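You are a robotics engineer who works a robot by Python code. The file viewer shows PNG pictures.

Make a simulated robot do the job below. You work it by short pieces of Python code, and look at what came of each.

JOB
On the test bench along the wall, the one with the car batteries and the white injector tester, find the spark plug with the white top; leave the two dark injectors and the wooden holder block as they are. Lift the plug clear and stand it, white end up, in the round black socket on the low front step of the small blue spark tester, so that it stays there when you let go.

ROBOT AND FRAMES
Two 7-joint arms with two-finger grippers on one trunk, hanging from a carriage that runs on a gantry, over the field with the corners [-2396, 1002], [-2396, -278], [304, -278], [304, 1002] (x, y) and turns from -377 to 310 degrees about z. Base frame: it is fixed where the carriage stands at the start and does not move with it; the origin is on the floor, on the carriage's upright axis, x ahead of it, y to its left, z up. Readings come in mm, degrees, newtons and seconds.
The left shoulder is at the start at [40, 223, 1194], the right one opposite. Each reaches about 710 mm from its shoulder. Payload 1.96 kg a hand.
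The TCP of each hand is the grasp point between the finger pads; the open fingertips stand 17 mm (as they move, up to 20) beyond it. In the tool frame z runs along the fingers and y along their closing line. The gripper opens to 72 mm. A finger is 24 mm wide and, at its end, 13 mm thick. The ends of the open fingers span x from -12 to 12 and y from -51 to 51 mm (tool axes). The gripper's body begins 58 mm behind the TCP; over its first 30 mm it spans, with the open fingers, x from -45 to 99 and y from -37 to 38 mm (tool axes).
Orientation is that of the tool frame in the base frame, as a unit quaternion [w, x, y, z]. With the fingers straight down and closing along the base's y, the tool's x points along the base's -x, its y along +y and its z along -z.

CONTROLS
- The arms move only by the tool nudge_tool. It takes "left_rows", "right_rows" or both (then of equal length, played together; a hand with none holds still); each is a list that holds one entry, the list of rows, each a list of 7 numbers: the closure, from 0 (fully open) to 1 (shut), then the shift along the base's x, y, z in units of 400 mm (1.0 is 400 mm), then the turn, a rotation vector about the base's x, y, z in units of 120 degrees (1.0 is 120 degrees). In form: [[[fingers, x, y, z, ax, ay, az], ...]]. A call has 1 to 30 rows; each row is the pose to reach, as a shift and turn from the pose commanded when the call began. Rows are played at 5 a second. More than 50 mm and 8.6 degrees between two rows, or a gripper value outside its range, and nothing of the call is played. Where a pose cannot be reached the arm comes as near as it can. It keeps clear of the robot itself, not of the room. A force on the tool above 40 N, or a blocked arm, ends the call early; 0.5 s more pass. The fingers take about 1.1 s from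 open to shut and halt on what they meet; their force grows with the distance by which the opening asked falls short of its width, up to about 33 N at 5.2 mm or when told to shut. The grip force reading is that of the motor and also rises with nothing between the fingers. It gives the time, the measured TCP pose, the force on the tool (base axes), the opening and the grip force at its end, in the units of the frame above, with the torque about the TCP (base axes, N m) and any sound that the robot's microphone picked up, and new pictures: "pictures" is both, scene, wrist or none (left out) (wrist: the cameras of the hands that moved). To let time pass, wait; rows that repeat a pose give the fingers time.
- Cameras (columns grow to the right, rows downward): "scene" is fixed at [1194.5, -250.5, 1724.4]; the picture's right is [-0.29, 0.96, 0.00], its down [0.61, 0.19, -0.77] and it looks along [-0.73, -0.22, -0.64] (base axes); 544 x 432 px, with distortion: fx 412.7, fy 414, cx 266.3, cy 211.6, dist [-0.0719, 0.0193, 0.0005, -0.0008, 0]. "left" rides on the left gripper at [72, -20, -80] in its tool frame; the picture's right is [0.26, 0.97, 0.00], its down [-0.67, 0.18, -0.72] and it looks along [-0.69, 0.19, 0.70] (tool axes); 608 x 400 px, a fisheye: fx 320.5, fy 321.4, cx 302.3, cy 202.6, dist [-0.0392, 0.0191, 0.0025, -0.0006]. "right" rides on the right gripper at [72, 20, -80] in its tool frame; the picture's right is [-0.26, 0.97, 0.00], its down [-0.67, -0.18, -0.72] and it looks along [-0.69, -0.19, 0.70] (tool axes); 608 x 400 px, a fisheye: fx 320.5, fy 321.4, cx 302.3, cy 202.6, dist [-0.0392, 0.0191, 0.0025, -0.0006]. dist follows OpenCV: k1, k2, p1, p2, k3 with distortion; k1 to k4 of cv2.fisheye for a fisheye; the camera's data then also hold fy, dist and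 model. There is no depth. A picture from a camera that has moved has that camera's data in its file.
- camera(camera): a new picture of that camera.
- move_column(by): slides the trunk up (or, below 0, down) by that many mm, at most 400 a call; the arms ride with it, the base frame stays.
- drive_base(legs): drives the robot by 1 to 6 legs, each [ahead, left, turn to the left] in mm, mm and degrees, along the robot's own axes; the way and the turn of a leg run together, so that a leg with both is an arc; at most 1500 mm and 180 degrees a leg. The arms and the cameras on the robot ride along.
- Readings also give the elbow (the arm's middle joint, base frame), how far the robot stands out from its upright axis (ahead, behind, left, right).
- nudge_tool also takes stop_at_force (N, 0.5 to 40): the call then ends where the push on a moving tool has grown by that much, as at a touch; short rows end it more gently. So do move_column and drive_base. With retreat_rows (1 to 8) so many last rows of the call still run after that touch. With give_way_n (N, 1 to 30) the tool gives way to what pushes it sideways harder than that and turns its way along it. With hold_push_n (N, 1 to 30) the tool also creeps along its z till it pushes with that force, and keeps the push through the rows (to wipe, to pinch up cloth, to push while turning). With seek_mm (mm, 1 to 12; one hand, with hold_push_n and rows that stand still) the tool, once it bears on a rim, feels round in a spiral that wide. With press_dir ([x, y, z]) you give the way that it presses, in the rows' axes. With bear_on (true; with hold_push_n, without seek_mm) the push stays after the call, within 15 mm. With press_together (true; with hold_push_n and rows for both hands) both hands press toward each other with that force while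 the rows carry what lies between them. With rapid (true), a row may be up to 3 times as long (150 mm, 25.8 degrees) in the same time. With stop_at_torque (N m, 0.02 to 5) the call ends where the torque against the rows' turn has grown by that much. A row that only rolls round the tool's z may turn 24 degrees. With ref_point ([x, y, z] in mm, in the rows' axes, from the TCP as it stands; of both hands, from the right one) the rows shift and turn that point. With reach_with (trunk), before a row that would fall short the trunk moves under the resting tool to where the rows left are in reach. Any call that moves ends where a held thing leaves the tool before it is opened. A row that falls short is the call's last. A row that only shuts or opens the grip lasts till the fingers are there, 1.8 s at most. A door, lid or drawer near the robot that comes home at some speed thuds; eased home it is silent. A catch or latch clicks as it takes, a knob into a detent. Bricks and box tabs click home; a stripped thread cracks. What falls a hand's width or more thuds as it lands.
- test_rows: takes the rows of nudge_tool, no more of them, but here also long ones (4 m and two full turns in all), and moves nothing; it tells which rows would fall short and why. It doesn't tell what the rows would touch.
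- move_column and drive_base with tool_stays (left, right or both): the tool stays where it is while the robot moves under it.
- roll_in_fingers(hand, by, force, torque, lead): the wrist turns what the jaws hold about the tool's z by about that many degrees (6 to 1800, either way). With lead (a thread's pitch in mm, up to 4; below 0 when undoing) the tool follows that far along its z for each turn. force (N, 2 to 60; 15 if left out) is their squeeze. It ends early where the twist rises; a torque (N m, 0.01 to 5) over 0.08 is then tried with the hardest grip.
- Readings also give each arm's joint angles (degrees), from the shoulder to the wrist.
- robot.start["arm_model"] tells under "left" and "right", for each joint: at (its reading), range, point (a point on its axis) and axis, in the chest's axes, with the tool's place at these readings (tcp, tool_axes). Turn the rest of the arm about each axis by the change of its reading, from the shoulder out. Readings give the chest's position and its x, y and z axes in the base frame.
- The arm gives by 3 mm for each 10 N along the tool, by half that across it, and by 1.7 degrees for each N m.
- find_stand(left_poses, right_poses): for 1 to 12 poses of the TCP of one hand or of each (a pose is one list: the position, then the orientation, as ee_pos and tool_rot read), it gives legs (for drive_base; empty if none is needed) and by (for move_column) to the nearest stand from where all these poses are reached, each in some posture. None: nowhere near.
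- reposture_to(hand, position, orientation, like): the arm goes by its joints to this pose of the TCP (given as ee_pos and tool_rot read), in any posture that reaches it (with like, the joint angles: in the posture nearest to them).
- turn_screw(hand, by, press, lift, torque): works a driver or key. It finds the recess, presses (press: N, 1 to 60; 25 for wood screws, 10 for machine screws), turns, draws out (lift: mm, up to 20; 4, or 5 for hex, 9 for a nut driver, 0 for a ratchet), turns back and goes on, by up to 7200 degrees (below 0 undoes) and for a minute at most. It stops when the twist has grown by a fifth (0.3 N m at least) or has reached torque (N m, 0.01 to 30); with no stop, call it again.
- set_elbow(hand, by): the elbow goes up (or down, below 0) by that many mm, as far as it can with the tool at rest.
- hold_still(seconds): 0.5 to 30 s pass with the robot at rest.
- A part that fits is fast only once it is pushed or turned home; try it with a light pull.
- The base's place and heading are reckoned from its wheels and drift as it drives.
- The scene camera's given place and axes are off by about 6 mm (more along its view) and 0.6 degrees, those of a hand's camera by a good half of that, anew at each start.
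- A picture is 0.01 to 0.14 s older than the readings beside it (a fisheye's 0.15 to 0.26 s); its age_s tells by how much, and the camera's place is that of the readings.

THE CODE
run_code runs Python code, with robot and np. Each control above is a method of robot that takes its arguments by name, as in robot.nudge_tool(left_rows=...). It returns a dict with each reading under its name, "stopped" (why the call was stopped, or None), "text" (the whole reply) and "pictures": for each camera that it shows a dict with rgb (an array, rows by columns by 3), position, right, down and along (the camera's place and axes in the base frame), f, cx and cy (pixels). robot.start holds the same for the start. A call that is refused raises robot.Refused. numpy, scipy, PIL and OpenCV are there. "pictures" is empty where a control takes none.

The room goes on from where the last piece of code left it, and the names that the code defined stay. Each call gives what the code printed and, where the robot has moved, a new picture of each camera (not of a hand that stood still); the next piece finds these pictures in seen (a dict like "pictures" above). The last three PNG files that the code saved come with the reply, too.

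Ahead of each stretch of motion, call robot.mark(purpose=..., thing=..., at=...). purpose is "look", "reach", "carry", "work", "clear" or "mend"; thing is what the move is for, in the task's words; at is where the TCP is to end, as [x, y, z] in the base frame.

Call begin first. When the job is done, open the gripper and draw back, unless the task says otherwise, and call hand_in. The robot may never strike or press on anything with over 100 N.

Request:
begin()

```text
The code runs in /workdir/runs/start0.
clock: 0.0
left_ee_pos: [309.7, -45.8, 1247.1]
left_tool_rot: [0.0, -0.001, 1.0, -0.001]
left_force: [-0.4, -0.5, -1.6]
left_wrist_torque: [-0.01, 0.01, -0.02]
left_width: 72.0
left_gripper_force: 0.1
left_joint angles: [162.8, -13.7, 56.1, 75.8, 46.5, -80.5, 10.8]
left_elbow: [128.1, 141.3, 1426.7]
right_ee_pos: [349.0, -382.9, 1273.7]
right_tool_rot: [0.0, 0.0, 1.0, 0.0]
right_force: [-0.1, 0.5, 0.4]
right_wrist_torque: [0.0, 0.01, -0.01]
right_width: 72.2
right_gripper_force: 0.0
right_joint angles: [169.6, 4.2, -33.6, 84.1, -24.0, -84.4, -9.8]
right_elbow: [109.3, -256.4, 1445.5]
trunk travel left (down, up): [-517.0, 323.0]
robot x, y, heading: [-4.2, -0.4, 0.2]
stands out: [394.0, 94.0, 284.0, 435.0]
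chest position: [0.6, 0.0, 1194.5]
chest axes: [[1.0, 0.0, 0.0], [0.0, 1.0, 0.0], [0.0, 0.0, 1.0]]
at 0 s; pictures: scene, right, left
```

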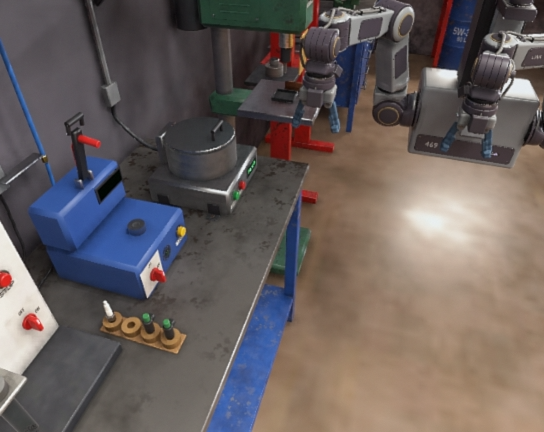

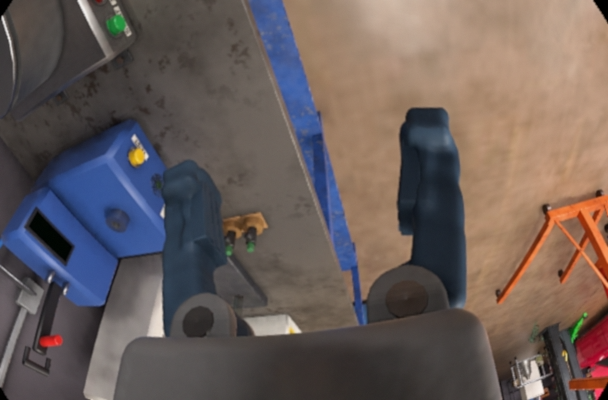

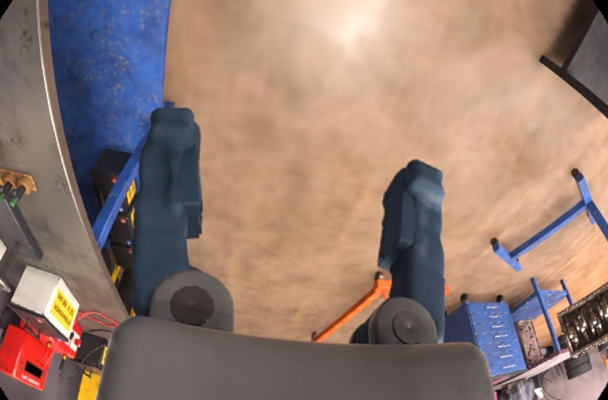

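```python
import cv2, pickle
from PIL import Image
S=robot.start
print(S.keys())
for k,p in S['pictures'].items():
    print(k,{a:(b if a!='rgb' else b.shape) for a,b in p.items()})
print(S['arm_model'])
def crop(p,box,name,s=6):
    im=Image.fromarray(p['rgb']).crop(box); im=im.resize((im.width*s,im.height*s),Image.BICUBIC); im.save(name)
P0=S['pictures']
crop(P0['scene'],(20,170,220,370),'a.png',5)
crop(P0['right'],(60,110,300,310),'b.png',4)
crop(P0['scene'],(85,285,195,365),'c.png',9)
```

```text
dict_keys(['stopped', 'text', 'clock', 'left_ee_pos', 'left_tool_rot', 'left_force', 'left_wrist_torque', 'left_width', 'left_gripper_force', 'left_joint angles', 'left_elbow', 'right_ee_pos', 'right_tool_rot', 'right_force', 'right_wrist_torque', 'right_width', 'right_gripper_force', 'right_joint angles', 'right_elbow', 'trunk travel left (down, up)', 'robot x, y, heading', 'stands out', 'chest position', 'chest axes', 'pictures', 'arm_model'])
scene {'position': array([1194.5, -250.5, 1724.4]), 'right': array([-0.2894,  0.9572,  0.    ]), 'down': array([ 0.6143,  0.1857, -0.7669]), 'along': array([-0.7341, -0.222 , -0.6418]), 'f': 412.7, 'cx': 266.3, 'cy': 211.6, 'fy': 414.0, 'dist': array([-0.0719,  0.0193,  0.0005, -0.0008,  0.    ]), 'model': 'radial', 'age_s': 0.08, 'rgb': (432, 544, 3)}
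right {'position': array([ 277.3, -363.2, 1353.9]), 'right': array([2.612e-01, 9.653e-01, 7.000e-04]), 'down': array([ 0.6744, -0.1829,  0.7154]), 'along': array([ 0.6907, -0.1863, -0.6987]), 'f': 320.5, 'cx': 302.3, 'cy': 202.6, 'fy': 321.4, 'dist': array([-0.0392,  0.0191,  0.0025, -0.0006]), 'model': 'fisheye', 'age_s': 0.234, 'rgb': (400, 608, 3)}
left {'position': array([ 234.7,  -65.1, 1325.3]), 'right': array([-2.612e-01,  9.653e-01, -8.000e-04]), 'down': array([0.674 , 0.1829, 0.7157]), 'along': array([ 0.6911,  0.1864, -0.6984]), 'f': 320.5, 'cx': 302.3, 'cy': 202.6, 'fy': 321.4, 'dist': array([-0.0392,  0.0191,  0.0025, -0.0006]), 'model': 'fisheye', 'age_s': 0.168, 'rgb': (400, 608, 3)}
{'left': {'at': [162.8, -13.66, 56.11, 75.78, 46.52, -80.51, 10.8], 'range': [[-66.0, 170.0], [-23.0, 147.0], [-147.0, 147.0], [2.0, 144.0], [-84.0, 84.0], [-115.0, 115.0], [-172.0, 172.0]], 'point': [[40.0, 157.9, 0.0], [40.0, 222.7, 0.0], [62.5, 204.2, 72.6], [128.0, 138.7, 232.1], [240.8, -33.5, 236.4], [308.0, -46.3, 225.0], [308.0, -46.3, 170.0]], 'axis': [[0.0, -1.0, 0.0], [-0.9553, 0.0, 0.2957], [-0.2873, 0.2362, -0.9283], [0.832, 0.5418, -0.1196], [0.1619, -0.0309, 0.9863], [-0.1874, -0.9823, 0.0], [0.0, 0.0, 1.0]], 'slides': [False, False, False, False, False, False, False], 'tcp': [308.1, -46.3, 52.0], 'tool_axes': [[-1.0, 0.0001, 0.0], [0.0001, 1.0, 0.0], [0.0, 0.0, -1.0]]}, 'right': {'at': [169.6, 4.22, -33.58, 84.11, -24.01, -84.42, -9.83], 'range': [[-66.0, 170.0], [-23.0, 147.0], [-147.0, 147.0], [2.0, 144.0], [-84.0, 84.0], [-115.0, 115.0], [-172.0, 172.0]], 'point': [[40.0, -157.9, 0.0], [40.0, -222.7, 0.0], [54.1, -228.4, 76.7], [109.5, -257.2, 250.3], [280.7, -371.1, 259.8], [348.8, -382.9, 253.1], [348.8, -382.9, 198.1]], 'axis': [[0.0, -1.0, 0.0], [0.9836,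 0.0, -0.1806], [0.1801, -0.0736, 0.9809], [0.555, 0.8309, -0.0396], [-0.0958, 0.0166, -0.9953], [-0.1708, -0.9853, 0.0], [0.0, 0.0, -1.0]], 'slides': [False, False, False, False, False, False, False], 'tcp': [348.8, -382.9, 80.1], 'tool_axes': [[-1.0, 0.0, 0.0], [0.0, 1.0, 0.0], [0.0, 0.0, -1.0]]}}
at 0 s; pictures: a.png, b.png, c.png
```

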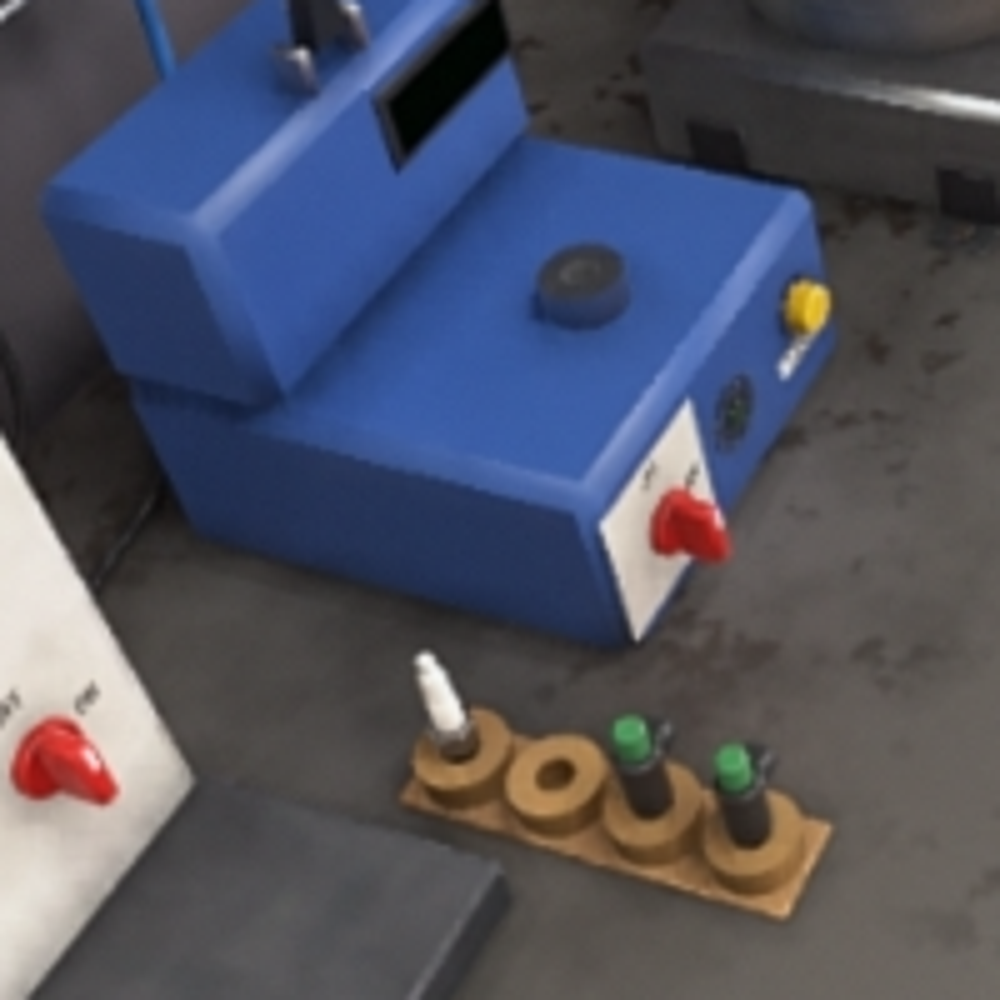

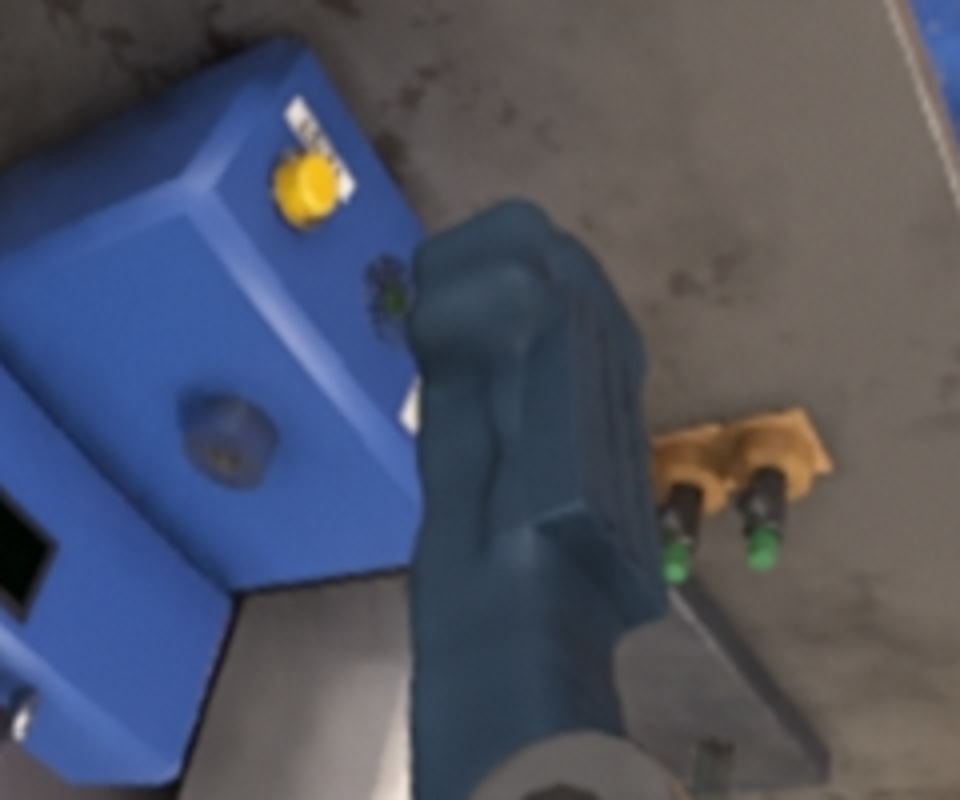

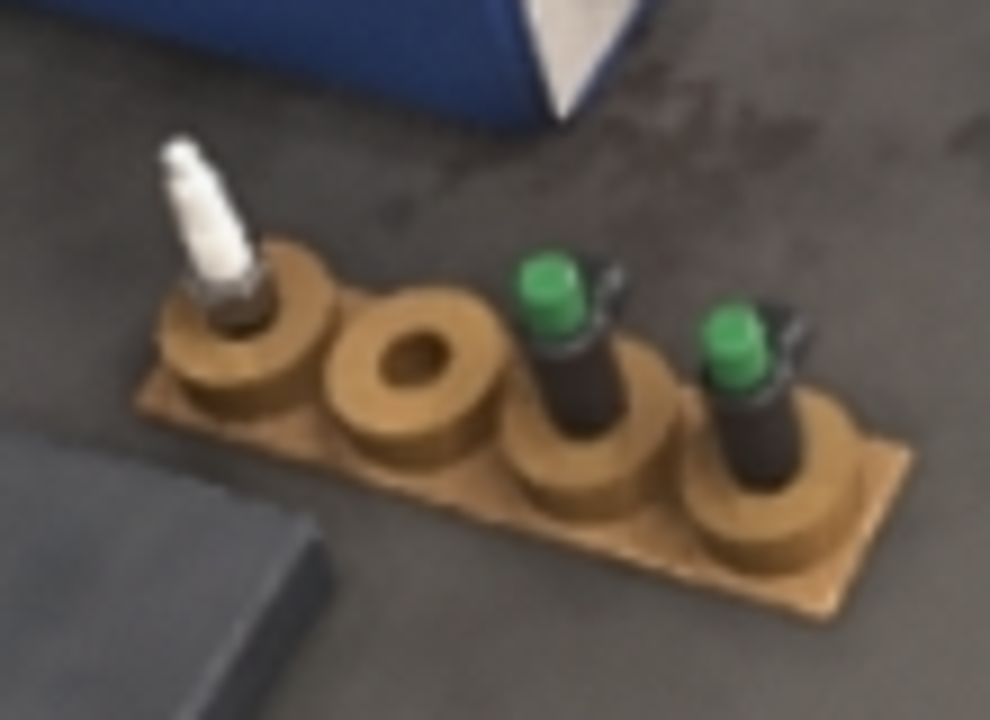

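```python
from scipy.spatial.transform import Rotation as Rot
from scipy.optimize import least_squares
def Kof(p): return np.array([[p['f'],0,p['cx']],[0,p['fy'],p['cy']],[0,0,1.]])
def Rof(p): return np.array([p['right'],p['down'],p['along']]).T
def ray(p,uv):
    pt=np.array([[uv]],float)
    if p['model']=='fisheye': n=cv2.fisheye.undistortPoints(pt,Kof(p),np.array(p['dist'],float).reshape(4,1))[0,0]
    else: n=cv2.undistortPoints(pt,Kof(p),np.array(p['dist'],float))[0,0]
    d=Rof(p)@np.array([n[0],n[1],1]); return np.array(p['position'],float),d/np.linalg.norm(d)
def proj(p,X):
    X=np.atleast_2d(np.array(X,float)); c=(X-p['position'])@Rof(p)
    if p['model']=='fisheye':
        r=np.hypot(c[:,0],c[:,1]); th=np.arctan2(r,c[:,2]); k=p['dist']
        td=th*(1+k[0]*th**2+k[1]*th**4+k[2]*th**6+k[3]*th**8)
        return np.c_[p['f']*td*c[:,0]/r+p['cx'],p['fy']*td*c[:,1]/r+p['cy']]
    return cv2.projectPoints(c,np.zeros(3),np.zeros(3),Kof(p),np.array(p['dist'],float))[0][:,0]
def tri(obs):
    A=np.zeros((3,3));b=np.zeros(3);rs=[ray(p,uv) for p,uv in obs]
    for o,d in rs:
        M=np.eye(3)-np.outer(d,d);A+=M;b+=M@o
    X=np.linalg.solve(A,b)
    return X.round(1),[round(float(np.linalg.norm(np.cross(X-o,d))),1) for o,d in rs]
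def onz(p,uv,z):
    o,d=ray(p,uv); return (o+d*(z-o[2])/d[2]).round(1)
def cp(box,s,x,y): return (box[0]+(x+.5)/s-.5, box[1]+(y+.5)/s-.5)
sc,rt=P0['scene'],P0['right']
A=lambda x,y:cp((20,170),5,x,y); B=lambda x,y:cp((60,110),4,x,y); C=lambda x,y:cp((85,285),9,x,y)
print('socket',tri([(sc,A(582,272)),(rt,B(226,455))]))
print('g1',tri([(sc,C(550,278)),(rt,B(677,568))]))
print('g2',tri([(sc,C(733,328)),(rt,B(763,553))]))
print('yellow',tri([(sc,A(815,308)),(rt,B(315,185))]))
print('holder corner',tri([(sc,C(912,452)),(rt,B(803,410))]))
print('holder corner2',tri([(sc,C(830,612)),(rt,B(832,467))]))
print('tester corner',tri([(sc,A(800,195)),(rt,B(195,185))]))
```

```text
socket (array([ 555.4, -781.7, 1038.9]), [4.4, 4.4])
g1 (array([ 754.5, -654.9,  975.2]), [4.8, 4.8])
g2 (array([ 753.5, -605.6,  974.5]), [5.1, 5.1])
yellow (array([ 479.9, -699.4,  972. ]), [3.1, 3.1])
holder corner (array([ 730.3, -580.5,  901.6]), [4.0, 4.0])
holder corner2 (array([ 778. , -580.9,  901.5]), [3.6, 3.6])
tester corner (array([ 440.6, -720. , 1012.2]), [5.3, 5.3])
at 0 s; pictures: none, as the robot has not moved
```

```python
def ony(p,uv,y):
    o,d=ray(p,uv); return (o+d*(y-o[1])/d[1]).round(1)
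def onx(p,uv,x):
    o,d=ray(p,uv); return (o+d*(x-o[0])/d[0]).round(1)
for z in (915,920,925):
    print(z,[onz(sc,C(*q),z) for q in [(245,315),(415,360),(590,410),(770,463)]])
print('plugtop',onx(sc,C(178,150),755),ony(sc,C(178,150),-753))
print('white bottom',onx(sc,C(228,275),755))
print('step inner corner',tri([(sc,A(285,395)),(rt,B(237,595))]))
print('step',onz(sc,A(285,395),1015),onz(sc,A(528,135),1015),onz(sc,A(585,490),1015))
print('display',tri([(sc,A(400,168)),(rt,B(20,620))]))
print('lever red',tri([(sc,(97,143)),(rt,(58,341))]))
print('upper corner',tri([(sc,A(200,235)),(rt,B(175,780))]))
print('plate',onz(sc,(121,343),920),onz(sc,(59,326),920))
print('white tester edge',onx(sc,(0,222),830), onx(sc,(0,222),815))
crop(rt,(0,200,330,400),'b.png',3)
crop(P0['left'],(0,150,160,400),'a.png',4)
crop(sc,(0,0,272,432),'c.png',3)
```

```text
915 [array([ 751.7, -764.3,  915. ]), array([ 750.4, -714.2,  915. ]), array([ 750.1, -663.4,  915. ]), array([ 750.4, -612.3,  915. ])]
920 [array([ 754.4, -761.2,  920. ]), array([ 753.1, -711.4,  920. ]), array([ 752.9, -660.8,  920. ]), array([ 753.2, -610. ,  920. ])]
925 [array([ 757.2, -758. ,  925. ]), array([ 755.9, -708.5,  925. ]), array([ 755.6, -658.3,  925. ]), array([ 755.9, -607.8,  925. ])]
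plugtop [ 755.  -760.2  989.5] [ 761.2 -753.   999.9]
white bottom [ 755.  -760.7  938.1]
step inner corner (array([ 666. , -881.6, 1026.7]), [6.0, 6.0])
step [ 652.4 -900.2 1015. ] [ 435.3 -896.1 1015. ] [ 663.3 -725.5 1015. ]
display (array([ 557.5, -878.7, 1105.9]), [14.5, 14.5])
lever red (array([ 559.3, -826.8, 1266.1]), [3.6, 3.6])
upper corner (array([ 673. , -886.3, 1135.2]), [2.9, 2.9])
plate [ 802.7 -706.7  920. ] [ 808.  -869.7  920. ]
white tester edge [ 830.  -839.9 1266.6] [ 815.  -864.2 1247.7]
at 0 s; pictures: b.png, a.png, c.png
```

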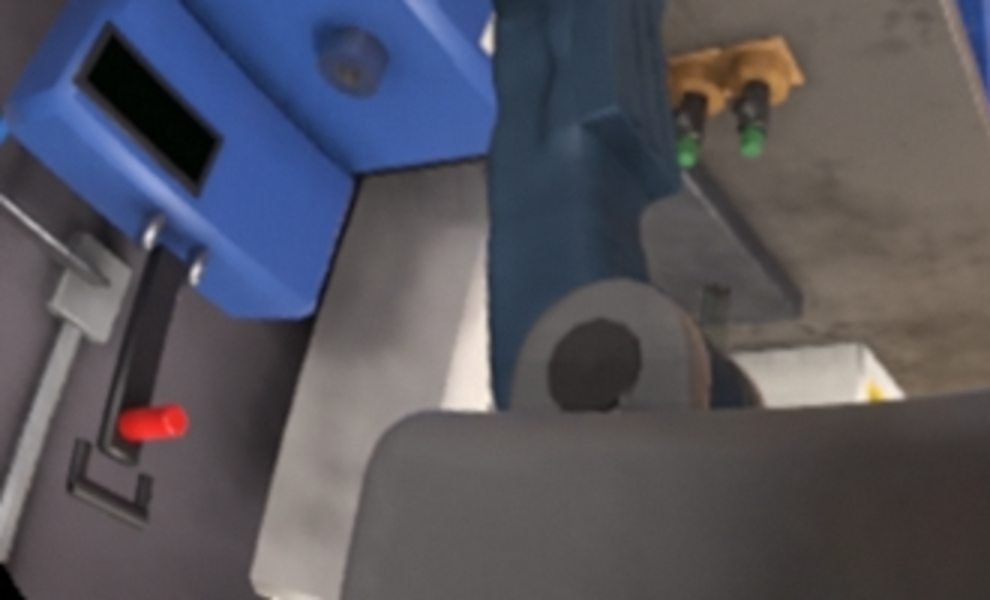

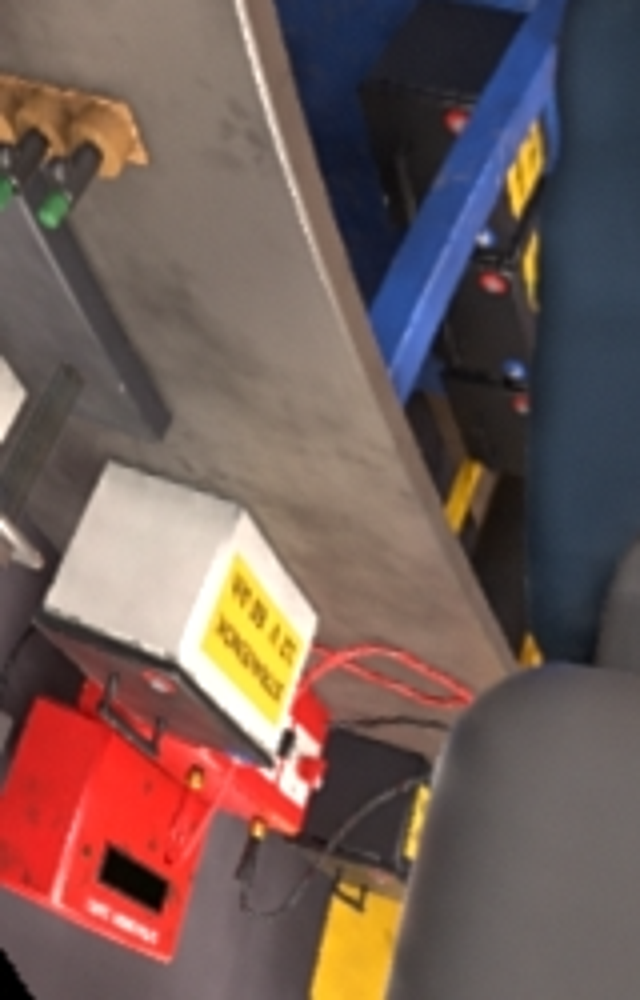

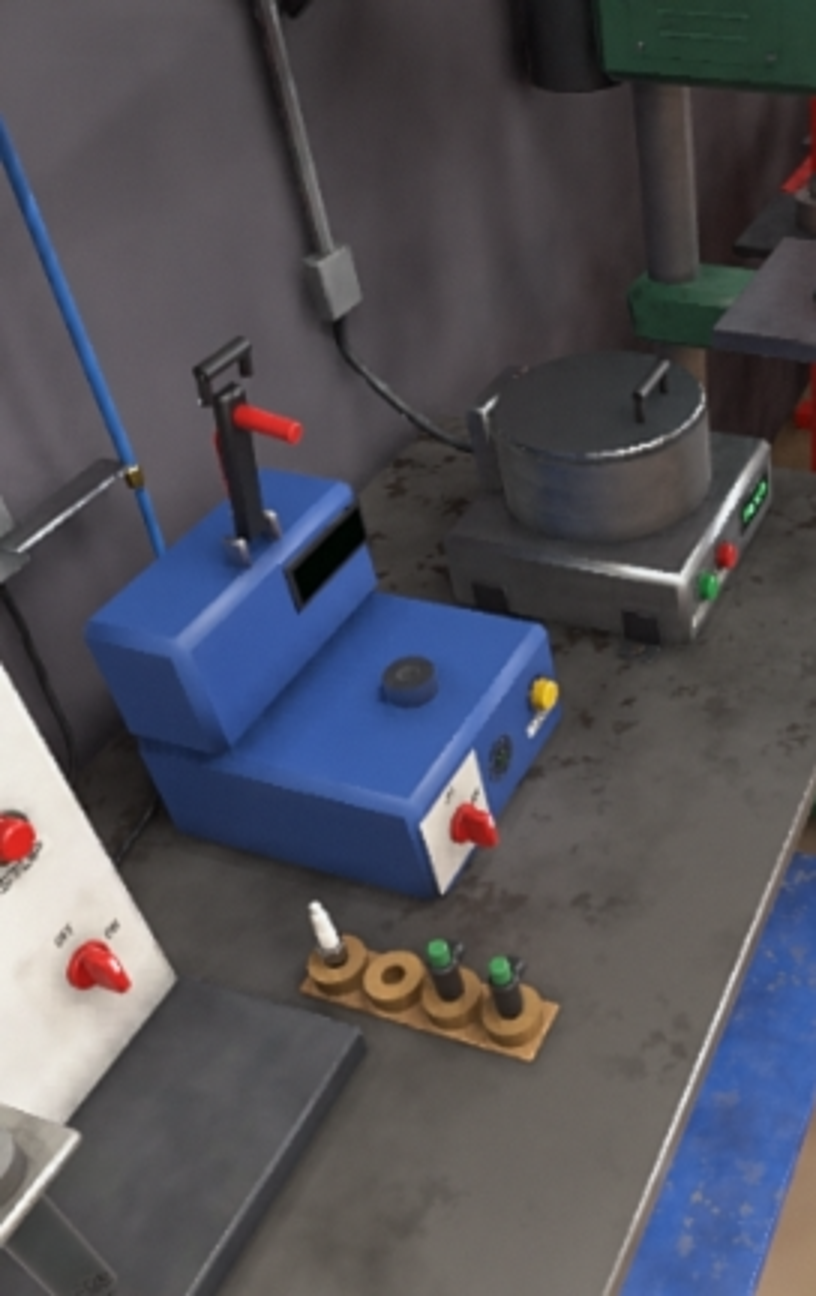

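```python
R0=Rot.from_quat([0,1,0,0])
def Rtool(yaw,tilt):
    return Rot.from_euler('z',yaw,degrees=True)*Rot.from_euler('y',-tilt,degrees=True)*R0
def wq(R):
    q=R.as_quat(); return [float(q[3]),float(q[0]),float(q[1]),float(q[2])]
def fromwq(q): return Rot.from_quat([q[1],q[2],q[3],q[0]])
Rg=Rtool(-75,17); print(Rg.as_matrix().round(2))
poses=[[755,-758,968]+wq(Rg),[755,-758,1110]+wq(Rg),[555,-782,1125]+wq(Rg),[555,-782,1080]+wq(Rg)]
r=robot.find_stand(right_poses=poses); print(r['text'])
print('bench corner',onz(sc,(310,165),898),onz(sc,(208,430),898))
print('lever tip',tri([(sc,cp((0,0),3,296,433)),(rt,cp((0,200),3,180,420))]))
print('lever root',tri([(sc,cp((0,0),3,238,415)),(rt,cp((0,200),3,125,426))]))
crop(sc,(270,0,544,180),'a.png',4)
```

```text
[[-0.25  0.97  0.08]
 [ 0.92  0.26 -0.28]
 [-0.29  0.   -0.96]]
legs: [[304.4, -275.2, 0.0], [0.0, 0.0, 15.0]]
by: 0.0
bench corner [ -46.8 -460.9  898. ] [ 910.8 -454.1  898. ]
lever tip (array([ 559.5, -823.8, 1263.6]), [4.1, 4.1])
lever root (array([ 557.4, -874.2, 1272. ]), [1.8, 1.8])
at 0 s; pictures: scene, a.png
```

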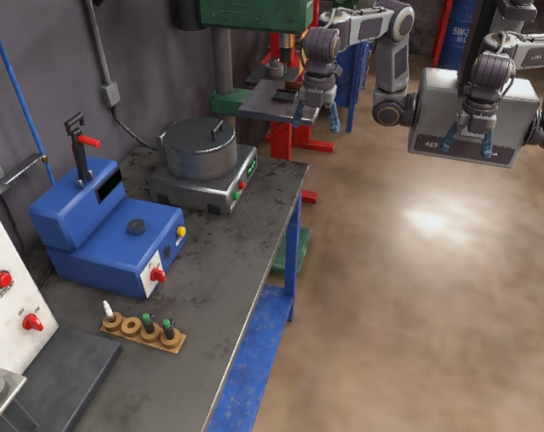

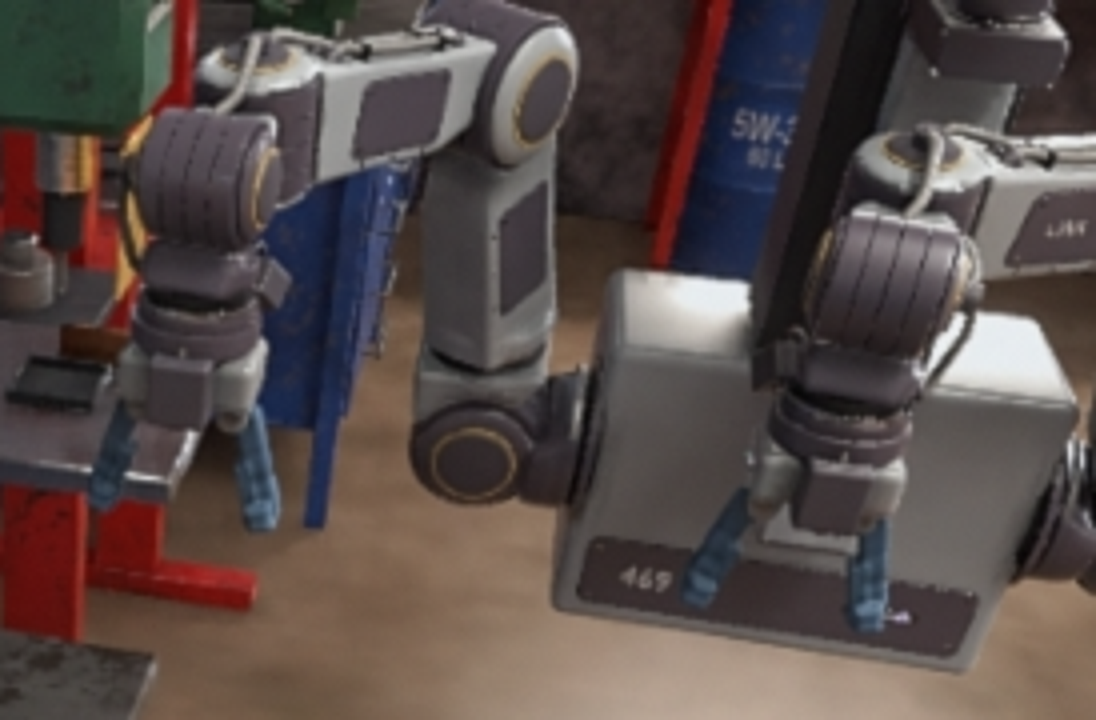

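```python
from scipy.spatial.transform import Slerp
def rows_from(p0,R0_,poses):
    return [[float(c)]+list(map(float,(np.array(p)-p0)/400))+list(map(float,np.degrees((R*R0_.inv()).as_rotvec())/120)) for c,p,R in poses]
p0=np.array(S['right_ee_pos']);Rs=fromwq(S['right_tool_rot'])
def emu(stand,poses):
    T=Rot.from_euler('z',stand[2],degrees=True).inv()
    return [(c,T.apply(np.array(p,float)-[stand[0],stand[1],0]),T*R) for c,p,R in poses]
for stand in [(295,-265,0),(295,-265,15),(295,-265,25)]:
    way=[(0,[720,-700,1150],Rtool(-50,12)),(0,[755,-745,1060],Rg),(0,[755,-758,968],Rg),(0,[755,-758,1040],Rg),(0,[720,-760,1130],Rg),(0,[555,-782,1125],Rg),(0,[555,-782,1080],Rg),(0,[550,-740,1160],Rg)]
    r=robot.test_rows(right_rows=[rows_from(p0,Rs,emu(stand,way))]); print(stand,r['text'])
```

```text
(295, -265, 0) every row is in reach
(295, -265, 15) every row is in reach
(295, -265, 25) every row is in reach
at 0 s; pictures: scene
```

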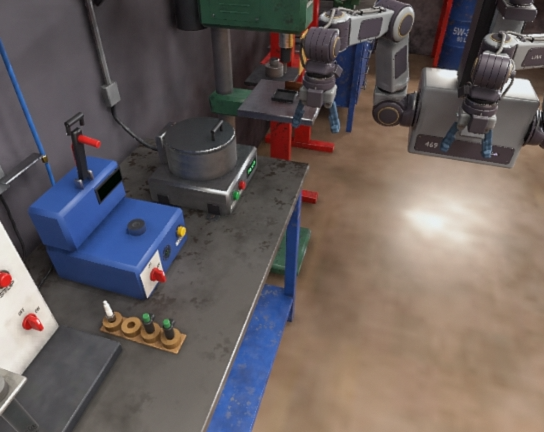

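```python
robot.mark(purpose="reach",thing="spark plug with the white top",at=[647,-648,1274])
r=robot.drive_base(legs=[[298,-266,0]]); print(r['text'])
last=r
```

```text
clock: 2.7
left_ee_pos: [606.1, -308.5, 1246.8]
left_tool_rot: [0.0, -0.002, 1.0, -0.001]
left_force: [0.1, -0.2, 0.4]
left_wrist_torque: [0.0, -0.01, -0.01]
left_width: 72.0
left_gripper_force: 0.0
left_joint angles: [162.8, -13.7, 56.1, 75.8, 46.5, -80.5, 10.8]
left_elbow: [424.4, -124.0, 1427.0]
right_ee_pos: [646.1, -645.0, 1274.6]
right_tool_rot: [0.0, -0.001, 1.0, 0.0]
right_force: [-0.3, 0.2, 0.2]
right_wrist_torque: [-0.03, 0.01, -0.03]
right_width: 72.2
right_gripper_force: 0.0
right_joint angles: [169.6, 4.2, -33.6, 84.1, -24.0, -84.4, -9.8]
right_elbow: [406.3, -519.7, 1444.9]
trunk travel left (down, up): [-517.0, 323.0]
robot x, y, heading: [297.2, -261.0, 0.1]
stands out: [394.0, 94.0, 284.0, 435.0]
chest position: [297.6, -263.1, 1194.6]
chest axes: [[1.0, 0.0014, 0.0002], [-0.0014, 1.0, -0.0001], [-0.0002, 0.0001, 1.0]]
at 3 s; pictures: scene, right, left
```

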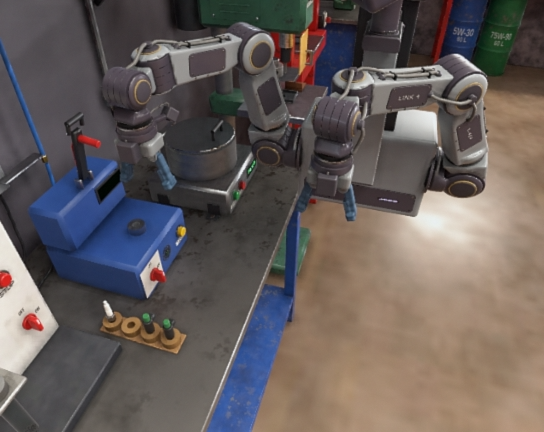

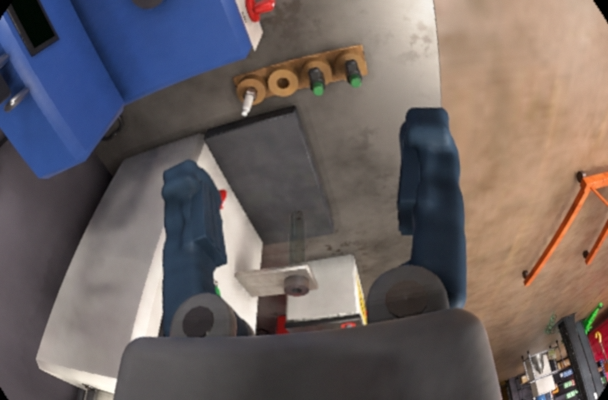

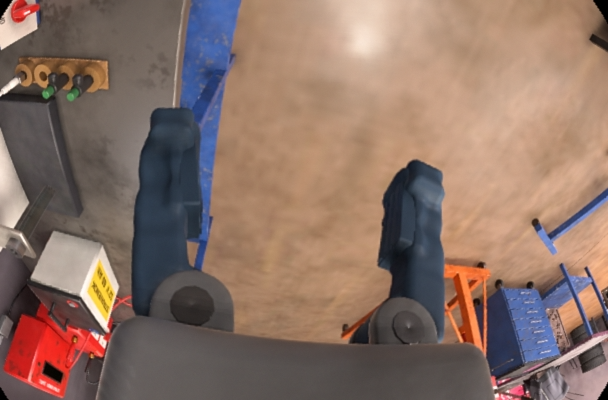

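```python
P1=dict(seen); r1=P1['right']; print({a:b for a,b in r1.items() if a!='rgb'})
crop(r1,(225,35,375,125),'a.png',7)
crop(P1['left'],(0,40,120,120),'b.png',7)
crop(P1['scene'],(60,20,240,260),'c.png',4)
```

```text
{'position': array([ 574.9, -626.4, 1355.4]), 'right': array([2.605e-01, 9.655e-01, 1.000e-04]), 'down': array([ 0.6734, -0.1818,  0.7165]), 'along': array([ 0.6918, -0.1865, -0.6976]), 'f': 320.5, 'cx': 302.3, 'cy': 202.6, 'fy': 321.4, 'dist': array([-0.0392,  0.0191,  0.0025, -0.0006]), 'model': 'fisheye', 'age_s': 0.238}
at 3 s; pictures: a.png, b.png, c.png
```

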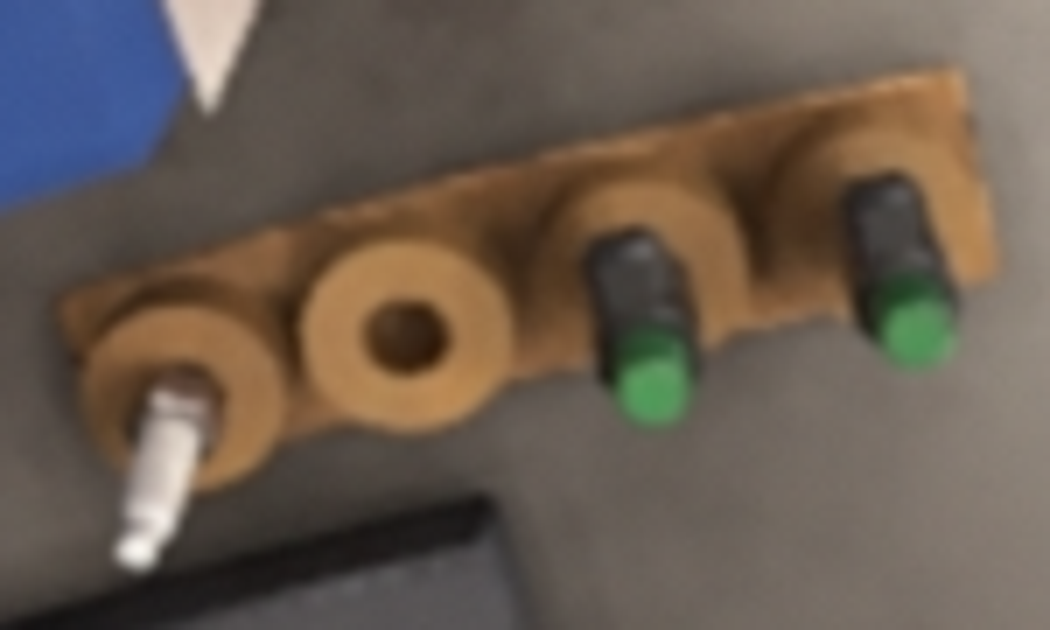

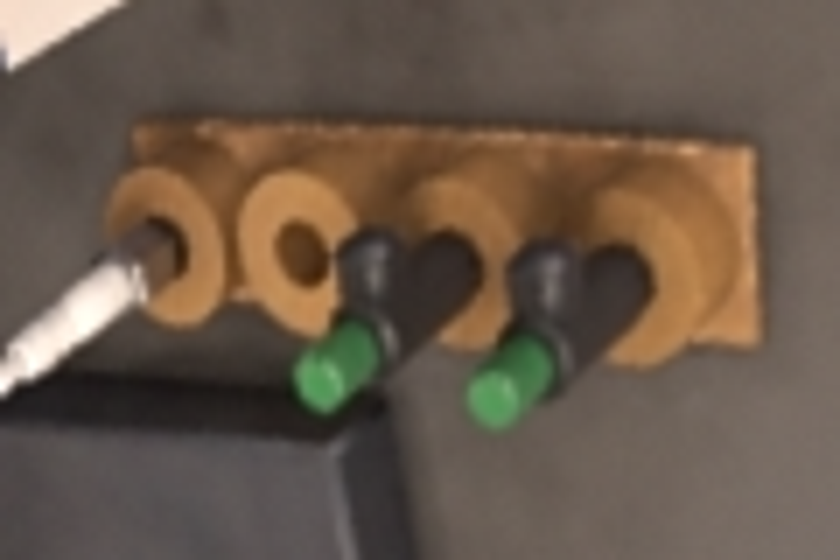

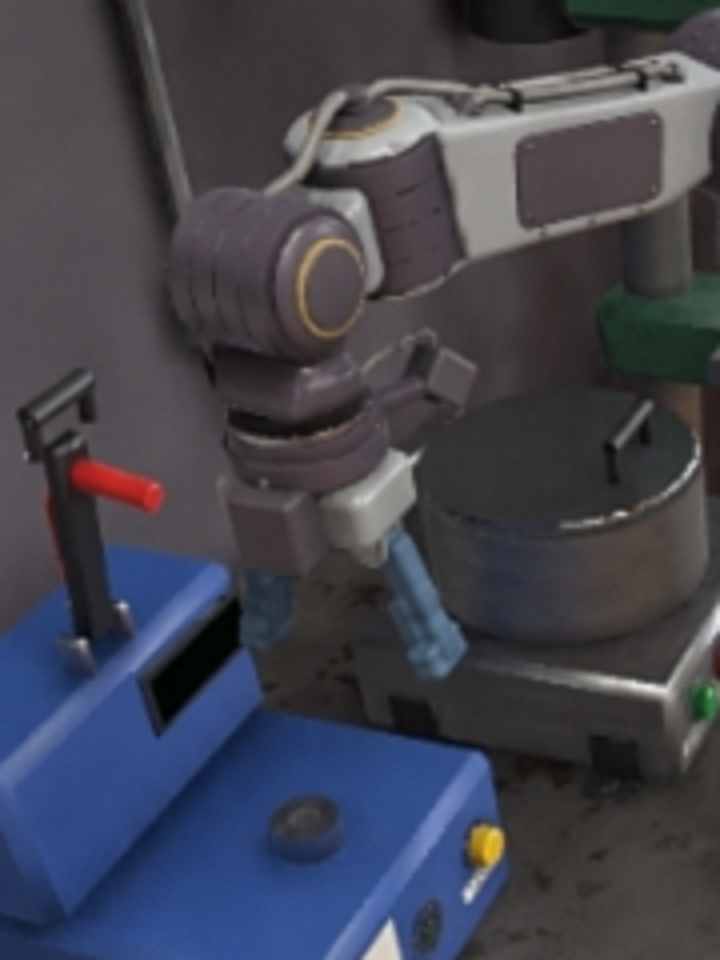

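```python
l1=P1['left']
D=lambda x,y:cp((225,35),7,x,y); E=lambda x,y:cp((0,40),7,x,y)
print('top',tri([(sc,C(178,150)),(r1,D(135,552))]))
print('ring1',tri([(sc,C(247,315)),(r1,D(183,398)),(l1,E(165,247))]))
print('ring2',tri([(sc,C(415,360)),(r1,D(406,336)),(l1,E(301,252))]), tri([(r1,D(406,336)),(l1,E(301,252))]))
print('g1',tri([(sc,C(550,278)),(r1,D(652,392)),(l1,E(320,385)),(rt,B(677,568))]), tri([(r1,D(652,392)),(rt,B(677,568))]))
print('g2',tri([(sc,C(733,328)),(r1,D(917,334)),(l1,E(493,403)),(rt,B(763,553))]), tri([(r1,D(917,334)),(rt,B(763,553))]))
```

```text
top (array([ 756. , -756.4,  991.2]), [2.2, 2.2])
ring1 (array([ 755.1, -757. ,  925.2]), [2.0, 3.0, 3.1])
ring2 (array([ 754.3, -707.3,  925.9]), [2.1, 3.1, 2.9]) (array([ 749.7, -702.8,  934. ]), [1.0, 1.0])
g1 (array([ 754.6, -655.5,  978. ]), [3.0, 1.2, 4.7, 6.9]) (array([ 760.7, -654.9,  967.8]), [0.5, 0.5])
g2 (array([ 754.2, -605.8,  977.6]), [3.5, 1.6, 4.5, 7.1]) (array([ 759.6, -603.9,  967.6]), [0.1, 0.1])
at 3 s; pictures: none, as the robot has not moved
```

```python
cmd={'p':np.array(last['right_ee_pos'],float),'R':fromwq(last['right_tool_rot']),'c':0.0}
def ease(t): return t*t*(3-2*t)
def bez(pts,t):
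    pts=[np.array(p,float) for p in pts]
    while len(pts)>1: pts=[a+(b-a)*t for a,b in zip(pts[:-1],pts[1:])]
    return pts[0]
def plan(pts,R1=None,c1=None,n=10,ez=True):
    R1=cmd['R'] if R1 is None else R1; c1=cmd['c'] if c1 is None else c1
    sl=Slerp([0,1],Rot.concatenate([cmd['R'],R1]))
    out=[]
    for i in range(1,n+1):
        t=ease(i/n) if ez else i/n
        out.append((cmd['c']+(c1-cmd['c'])*t,bez([cmd['p']]+list(pts),t),sl(t)))
    return out
def play(poses,**kw):
    global last
    r=robot.nudge_tool(right_rows=[rows_from(cmd['p'],cmd['R'],poses)],**kw)
    last=r
    if r['stopped'] is None: cmd.update(c=poses[-1][0],p=np.array(poses[-1][1],float),R=poses[-1][2])
    else: cmd.update(c=poses[-1][0],p=np.array(r['right_ee_pos'],float),R=fromwq(r['right_tool_rot']))
    print('stopped:',r['stopped'])
    print('\n'.join(l for l in r['text'].split('\n') if not l.startswith(('left','chest axes','stands','trunk'))))
    return r
ps=plan([[745,-740,1160],[755.5,-757,1025]],Rg,0.42,15)
print(robot.test_rows(right_rows=[rows_from(cmd['p'],cmd['R'],ps)])['text'])
robot.mark(purpose="reach",thing="spark plug with the white top",at=[755.5,-757,1025])
r=play(ps)
```

```text
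every row is in reach
stopped: None
clock: 6.5
right_ee_pos: [757.6, -757.5, 1024.7]
right_tool_rot: [0.117, 0.604, 0.784, -0.089]
right_force: [-0.6, -0.1, -0.2]
right_wrist_torque: [0.01, -0.03, 0.0]
right_width: 46.5
right_gripper_force: 0.4
right_joint angles: [128.6, 18.5, -21.7, 72.4, 8.7, -42.3, 41.8]
right_elbow: [544.1, -579.2, 1325.7]
right joints allow a turn about the tool's z of: [180.0, -280.0]
robot x, y, heading: [297.6, -261.3, 0.1]
chest position: [297.8, -263.3, 1194.6]
at 7 s; pictures: scene, right
```

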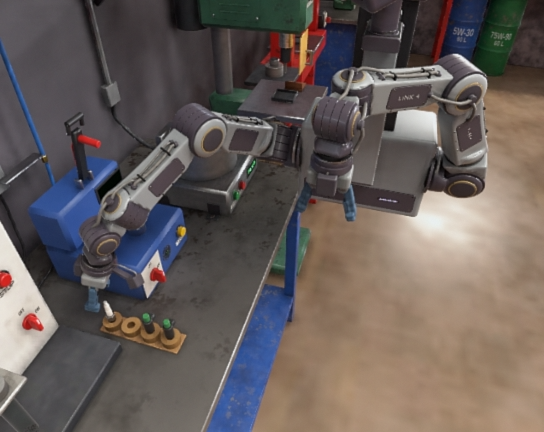

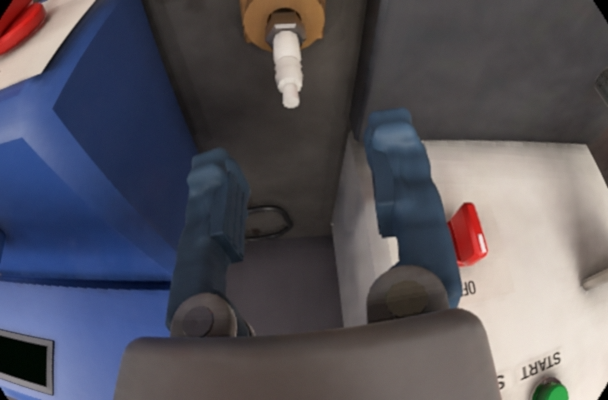

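```python
P2=dict(seen); r2=P2['right']; print({a:b for a,b in r2.items() if a!='rgb'}); L2=last
crop(r2,(230,0,350,120),'a.png',8)
crop(P2['scene'],(50,190,210,360),'b.png',6)
F=lambda x,y:cp((230,0),8,x,y)
for z in (925,938,968,991): print(z,proj(r2,[755.5,-757,z]), (proj(r2,[755.5,-757,z])-[230,0])*8)
```

```text
{'position': array([ 751.6, -665. , 1081. ]), 'right': array([0.997 , 0.0027, 0.0768]), 'down': array([-0.0666, -0.4703,  0.88  ]), 'along': array([ 0.0385, -0.8825, -0.4687]), 'f': 320.5, 'cx': 302.3, 'cy': 202.6, 'fy': 321.4, 'dist': array([-0.0392,  0.0191,  0.0025, -0.0006]), 'model': 'fisheye', 'age_s': 0.255}
925 [[286.92803932  28.37215901]] [[455.42431454 226.97727209]]
938 [[287.97151076  40.50367565]] [[463.77208605 324.02940517]]
968 [[290.98723563  75.53912646]] [[487.89788506 604.31301165]]
991 [[294.06841121 111.29612686]] [[512.5472897  890.36901484]]
at 7 s; pictures: a.png, b.png
```

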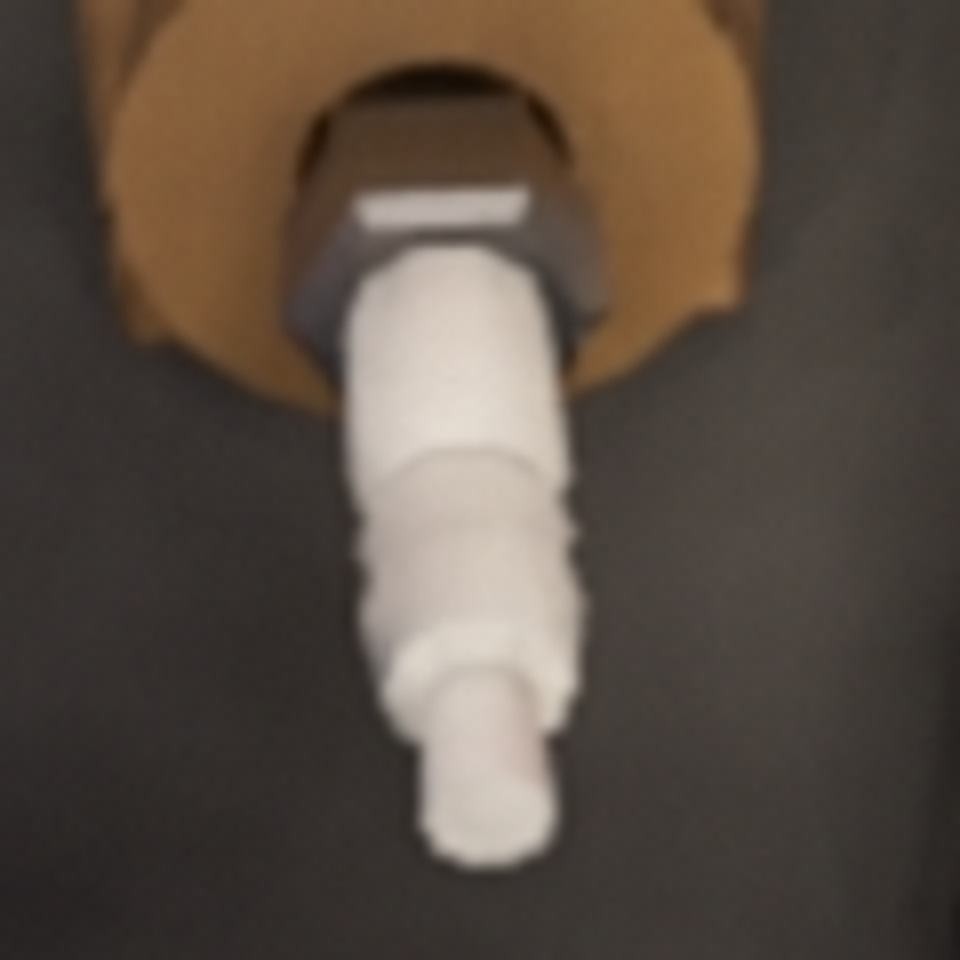

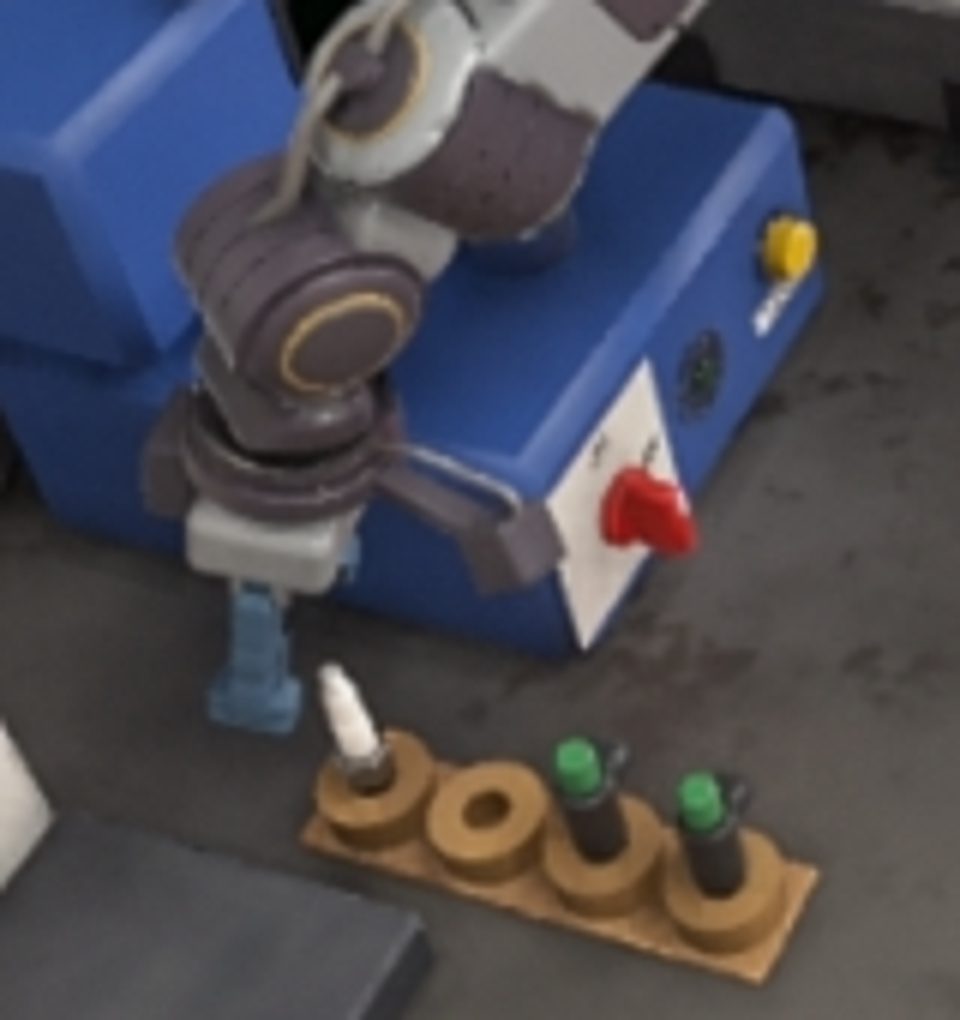

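```python
crop(r2,(150,90,470,290),'a.png',4)
crop(r1,(150,90,470,290),'b.png',4)
crop(r2,(0,0,160,160),'c.png',5)
def tool2base(L,x): return np.array(L['right_ee_pos'])+fromwq(L['right_tool_rot']).apply(x)
def base2tool(L,X): return fromwq(L['right_tool_rot']).inv().apply(np.array(X)-np.array(L['right_ee_pos']))
for w in (46.5,72):
  for sy in (-1,1):
    print(w,sy,[ ((proj(r2,tool2base(L2,[x,sy*w/2,z]))[0]-[150,90])*4).round() for x in (12,-12) for z in (18,0,-18)])
```

```text
46.5 -1 [array([352., 203.]), array([319., 327.]), array([280., 486.]), array([439., 384.]), array([421., 513.]), array([402., 669.])]
46.5 1 [array([844.,  90.]), array([878., 205.]), array([921., 361.]), array([881., 294.]), array([911., 421.]), array([946., 579.])]
72 -1 [array([234., 236.]), array([190., 359.]), array([138., 514.]), array([330., 407.]), array([303., 534.]), array([273., 686.])]
72 1 [array([983.,  64.]), array([1036.,  176.]), array([1103.,  327.]), array([1004.,  271.]), array([1048.,  395.]), array([1098.,  550.])]
at 7 s; pictures: a.png, b.png, c.png
```

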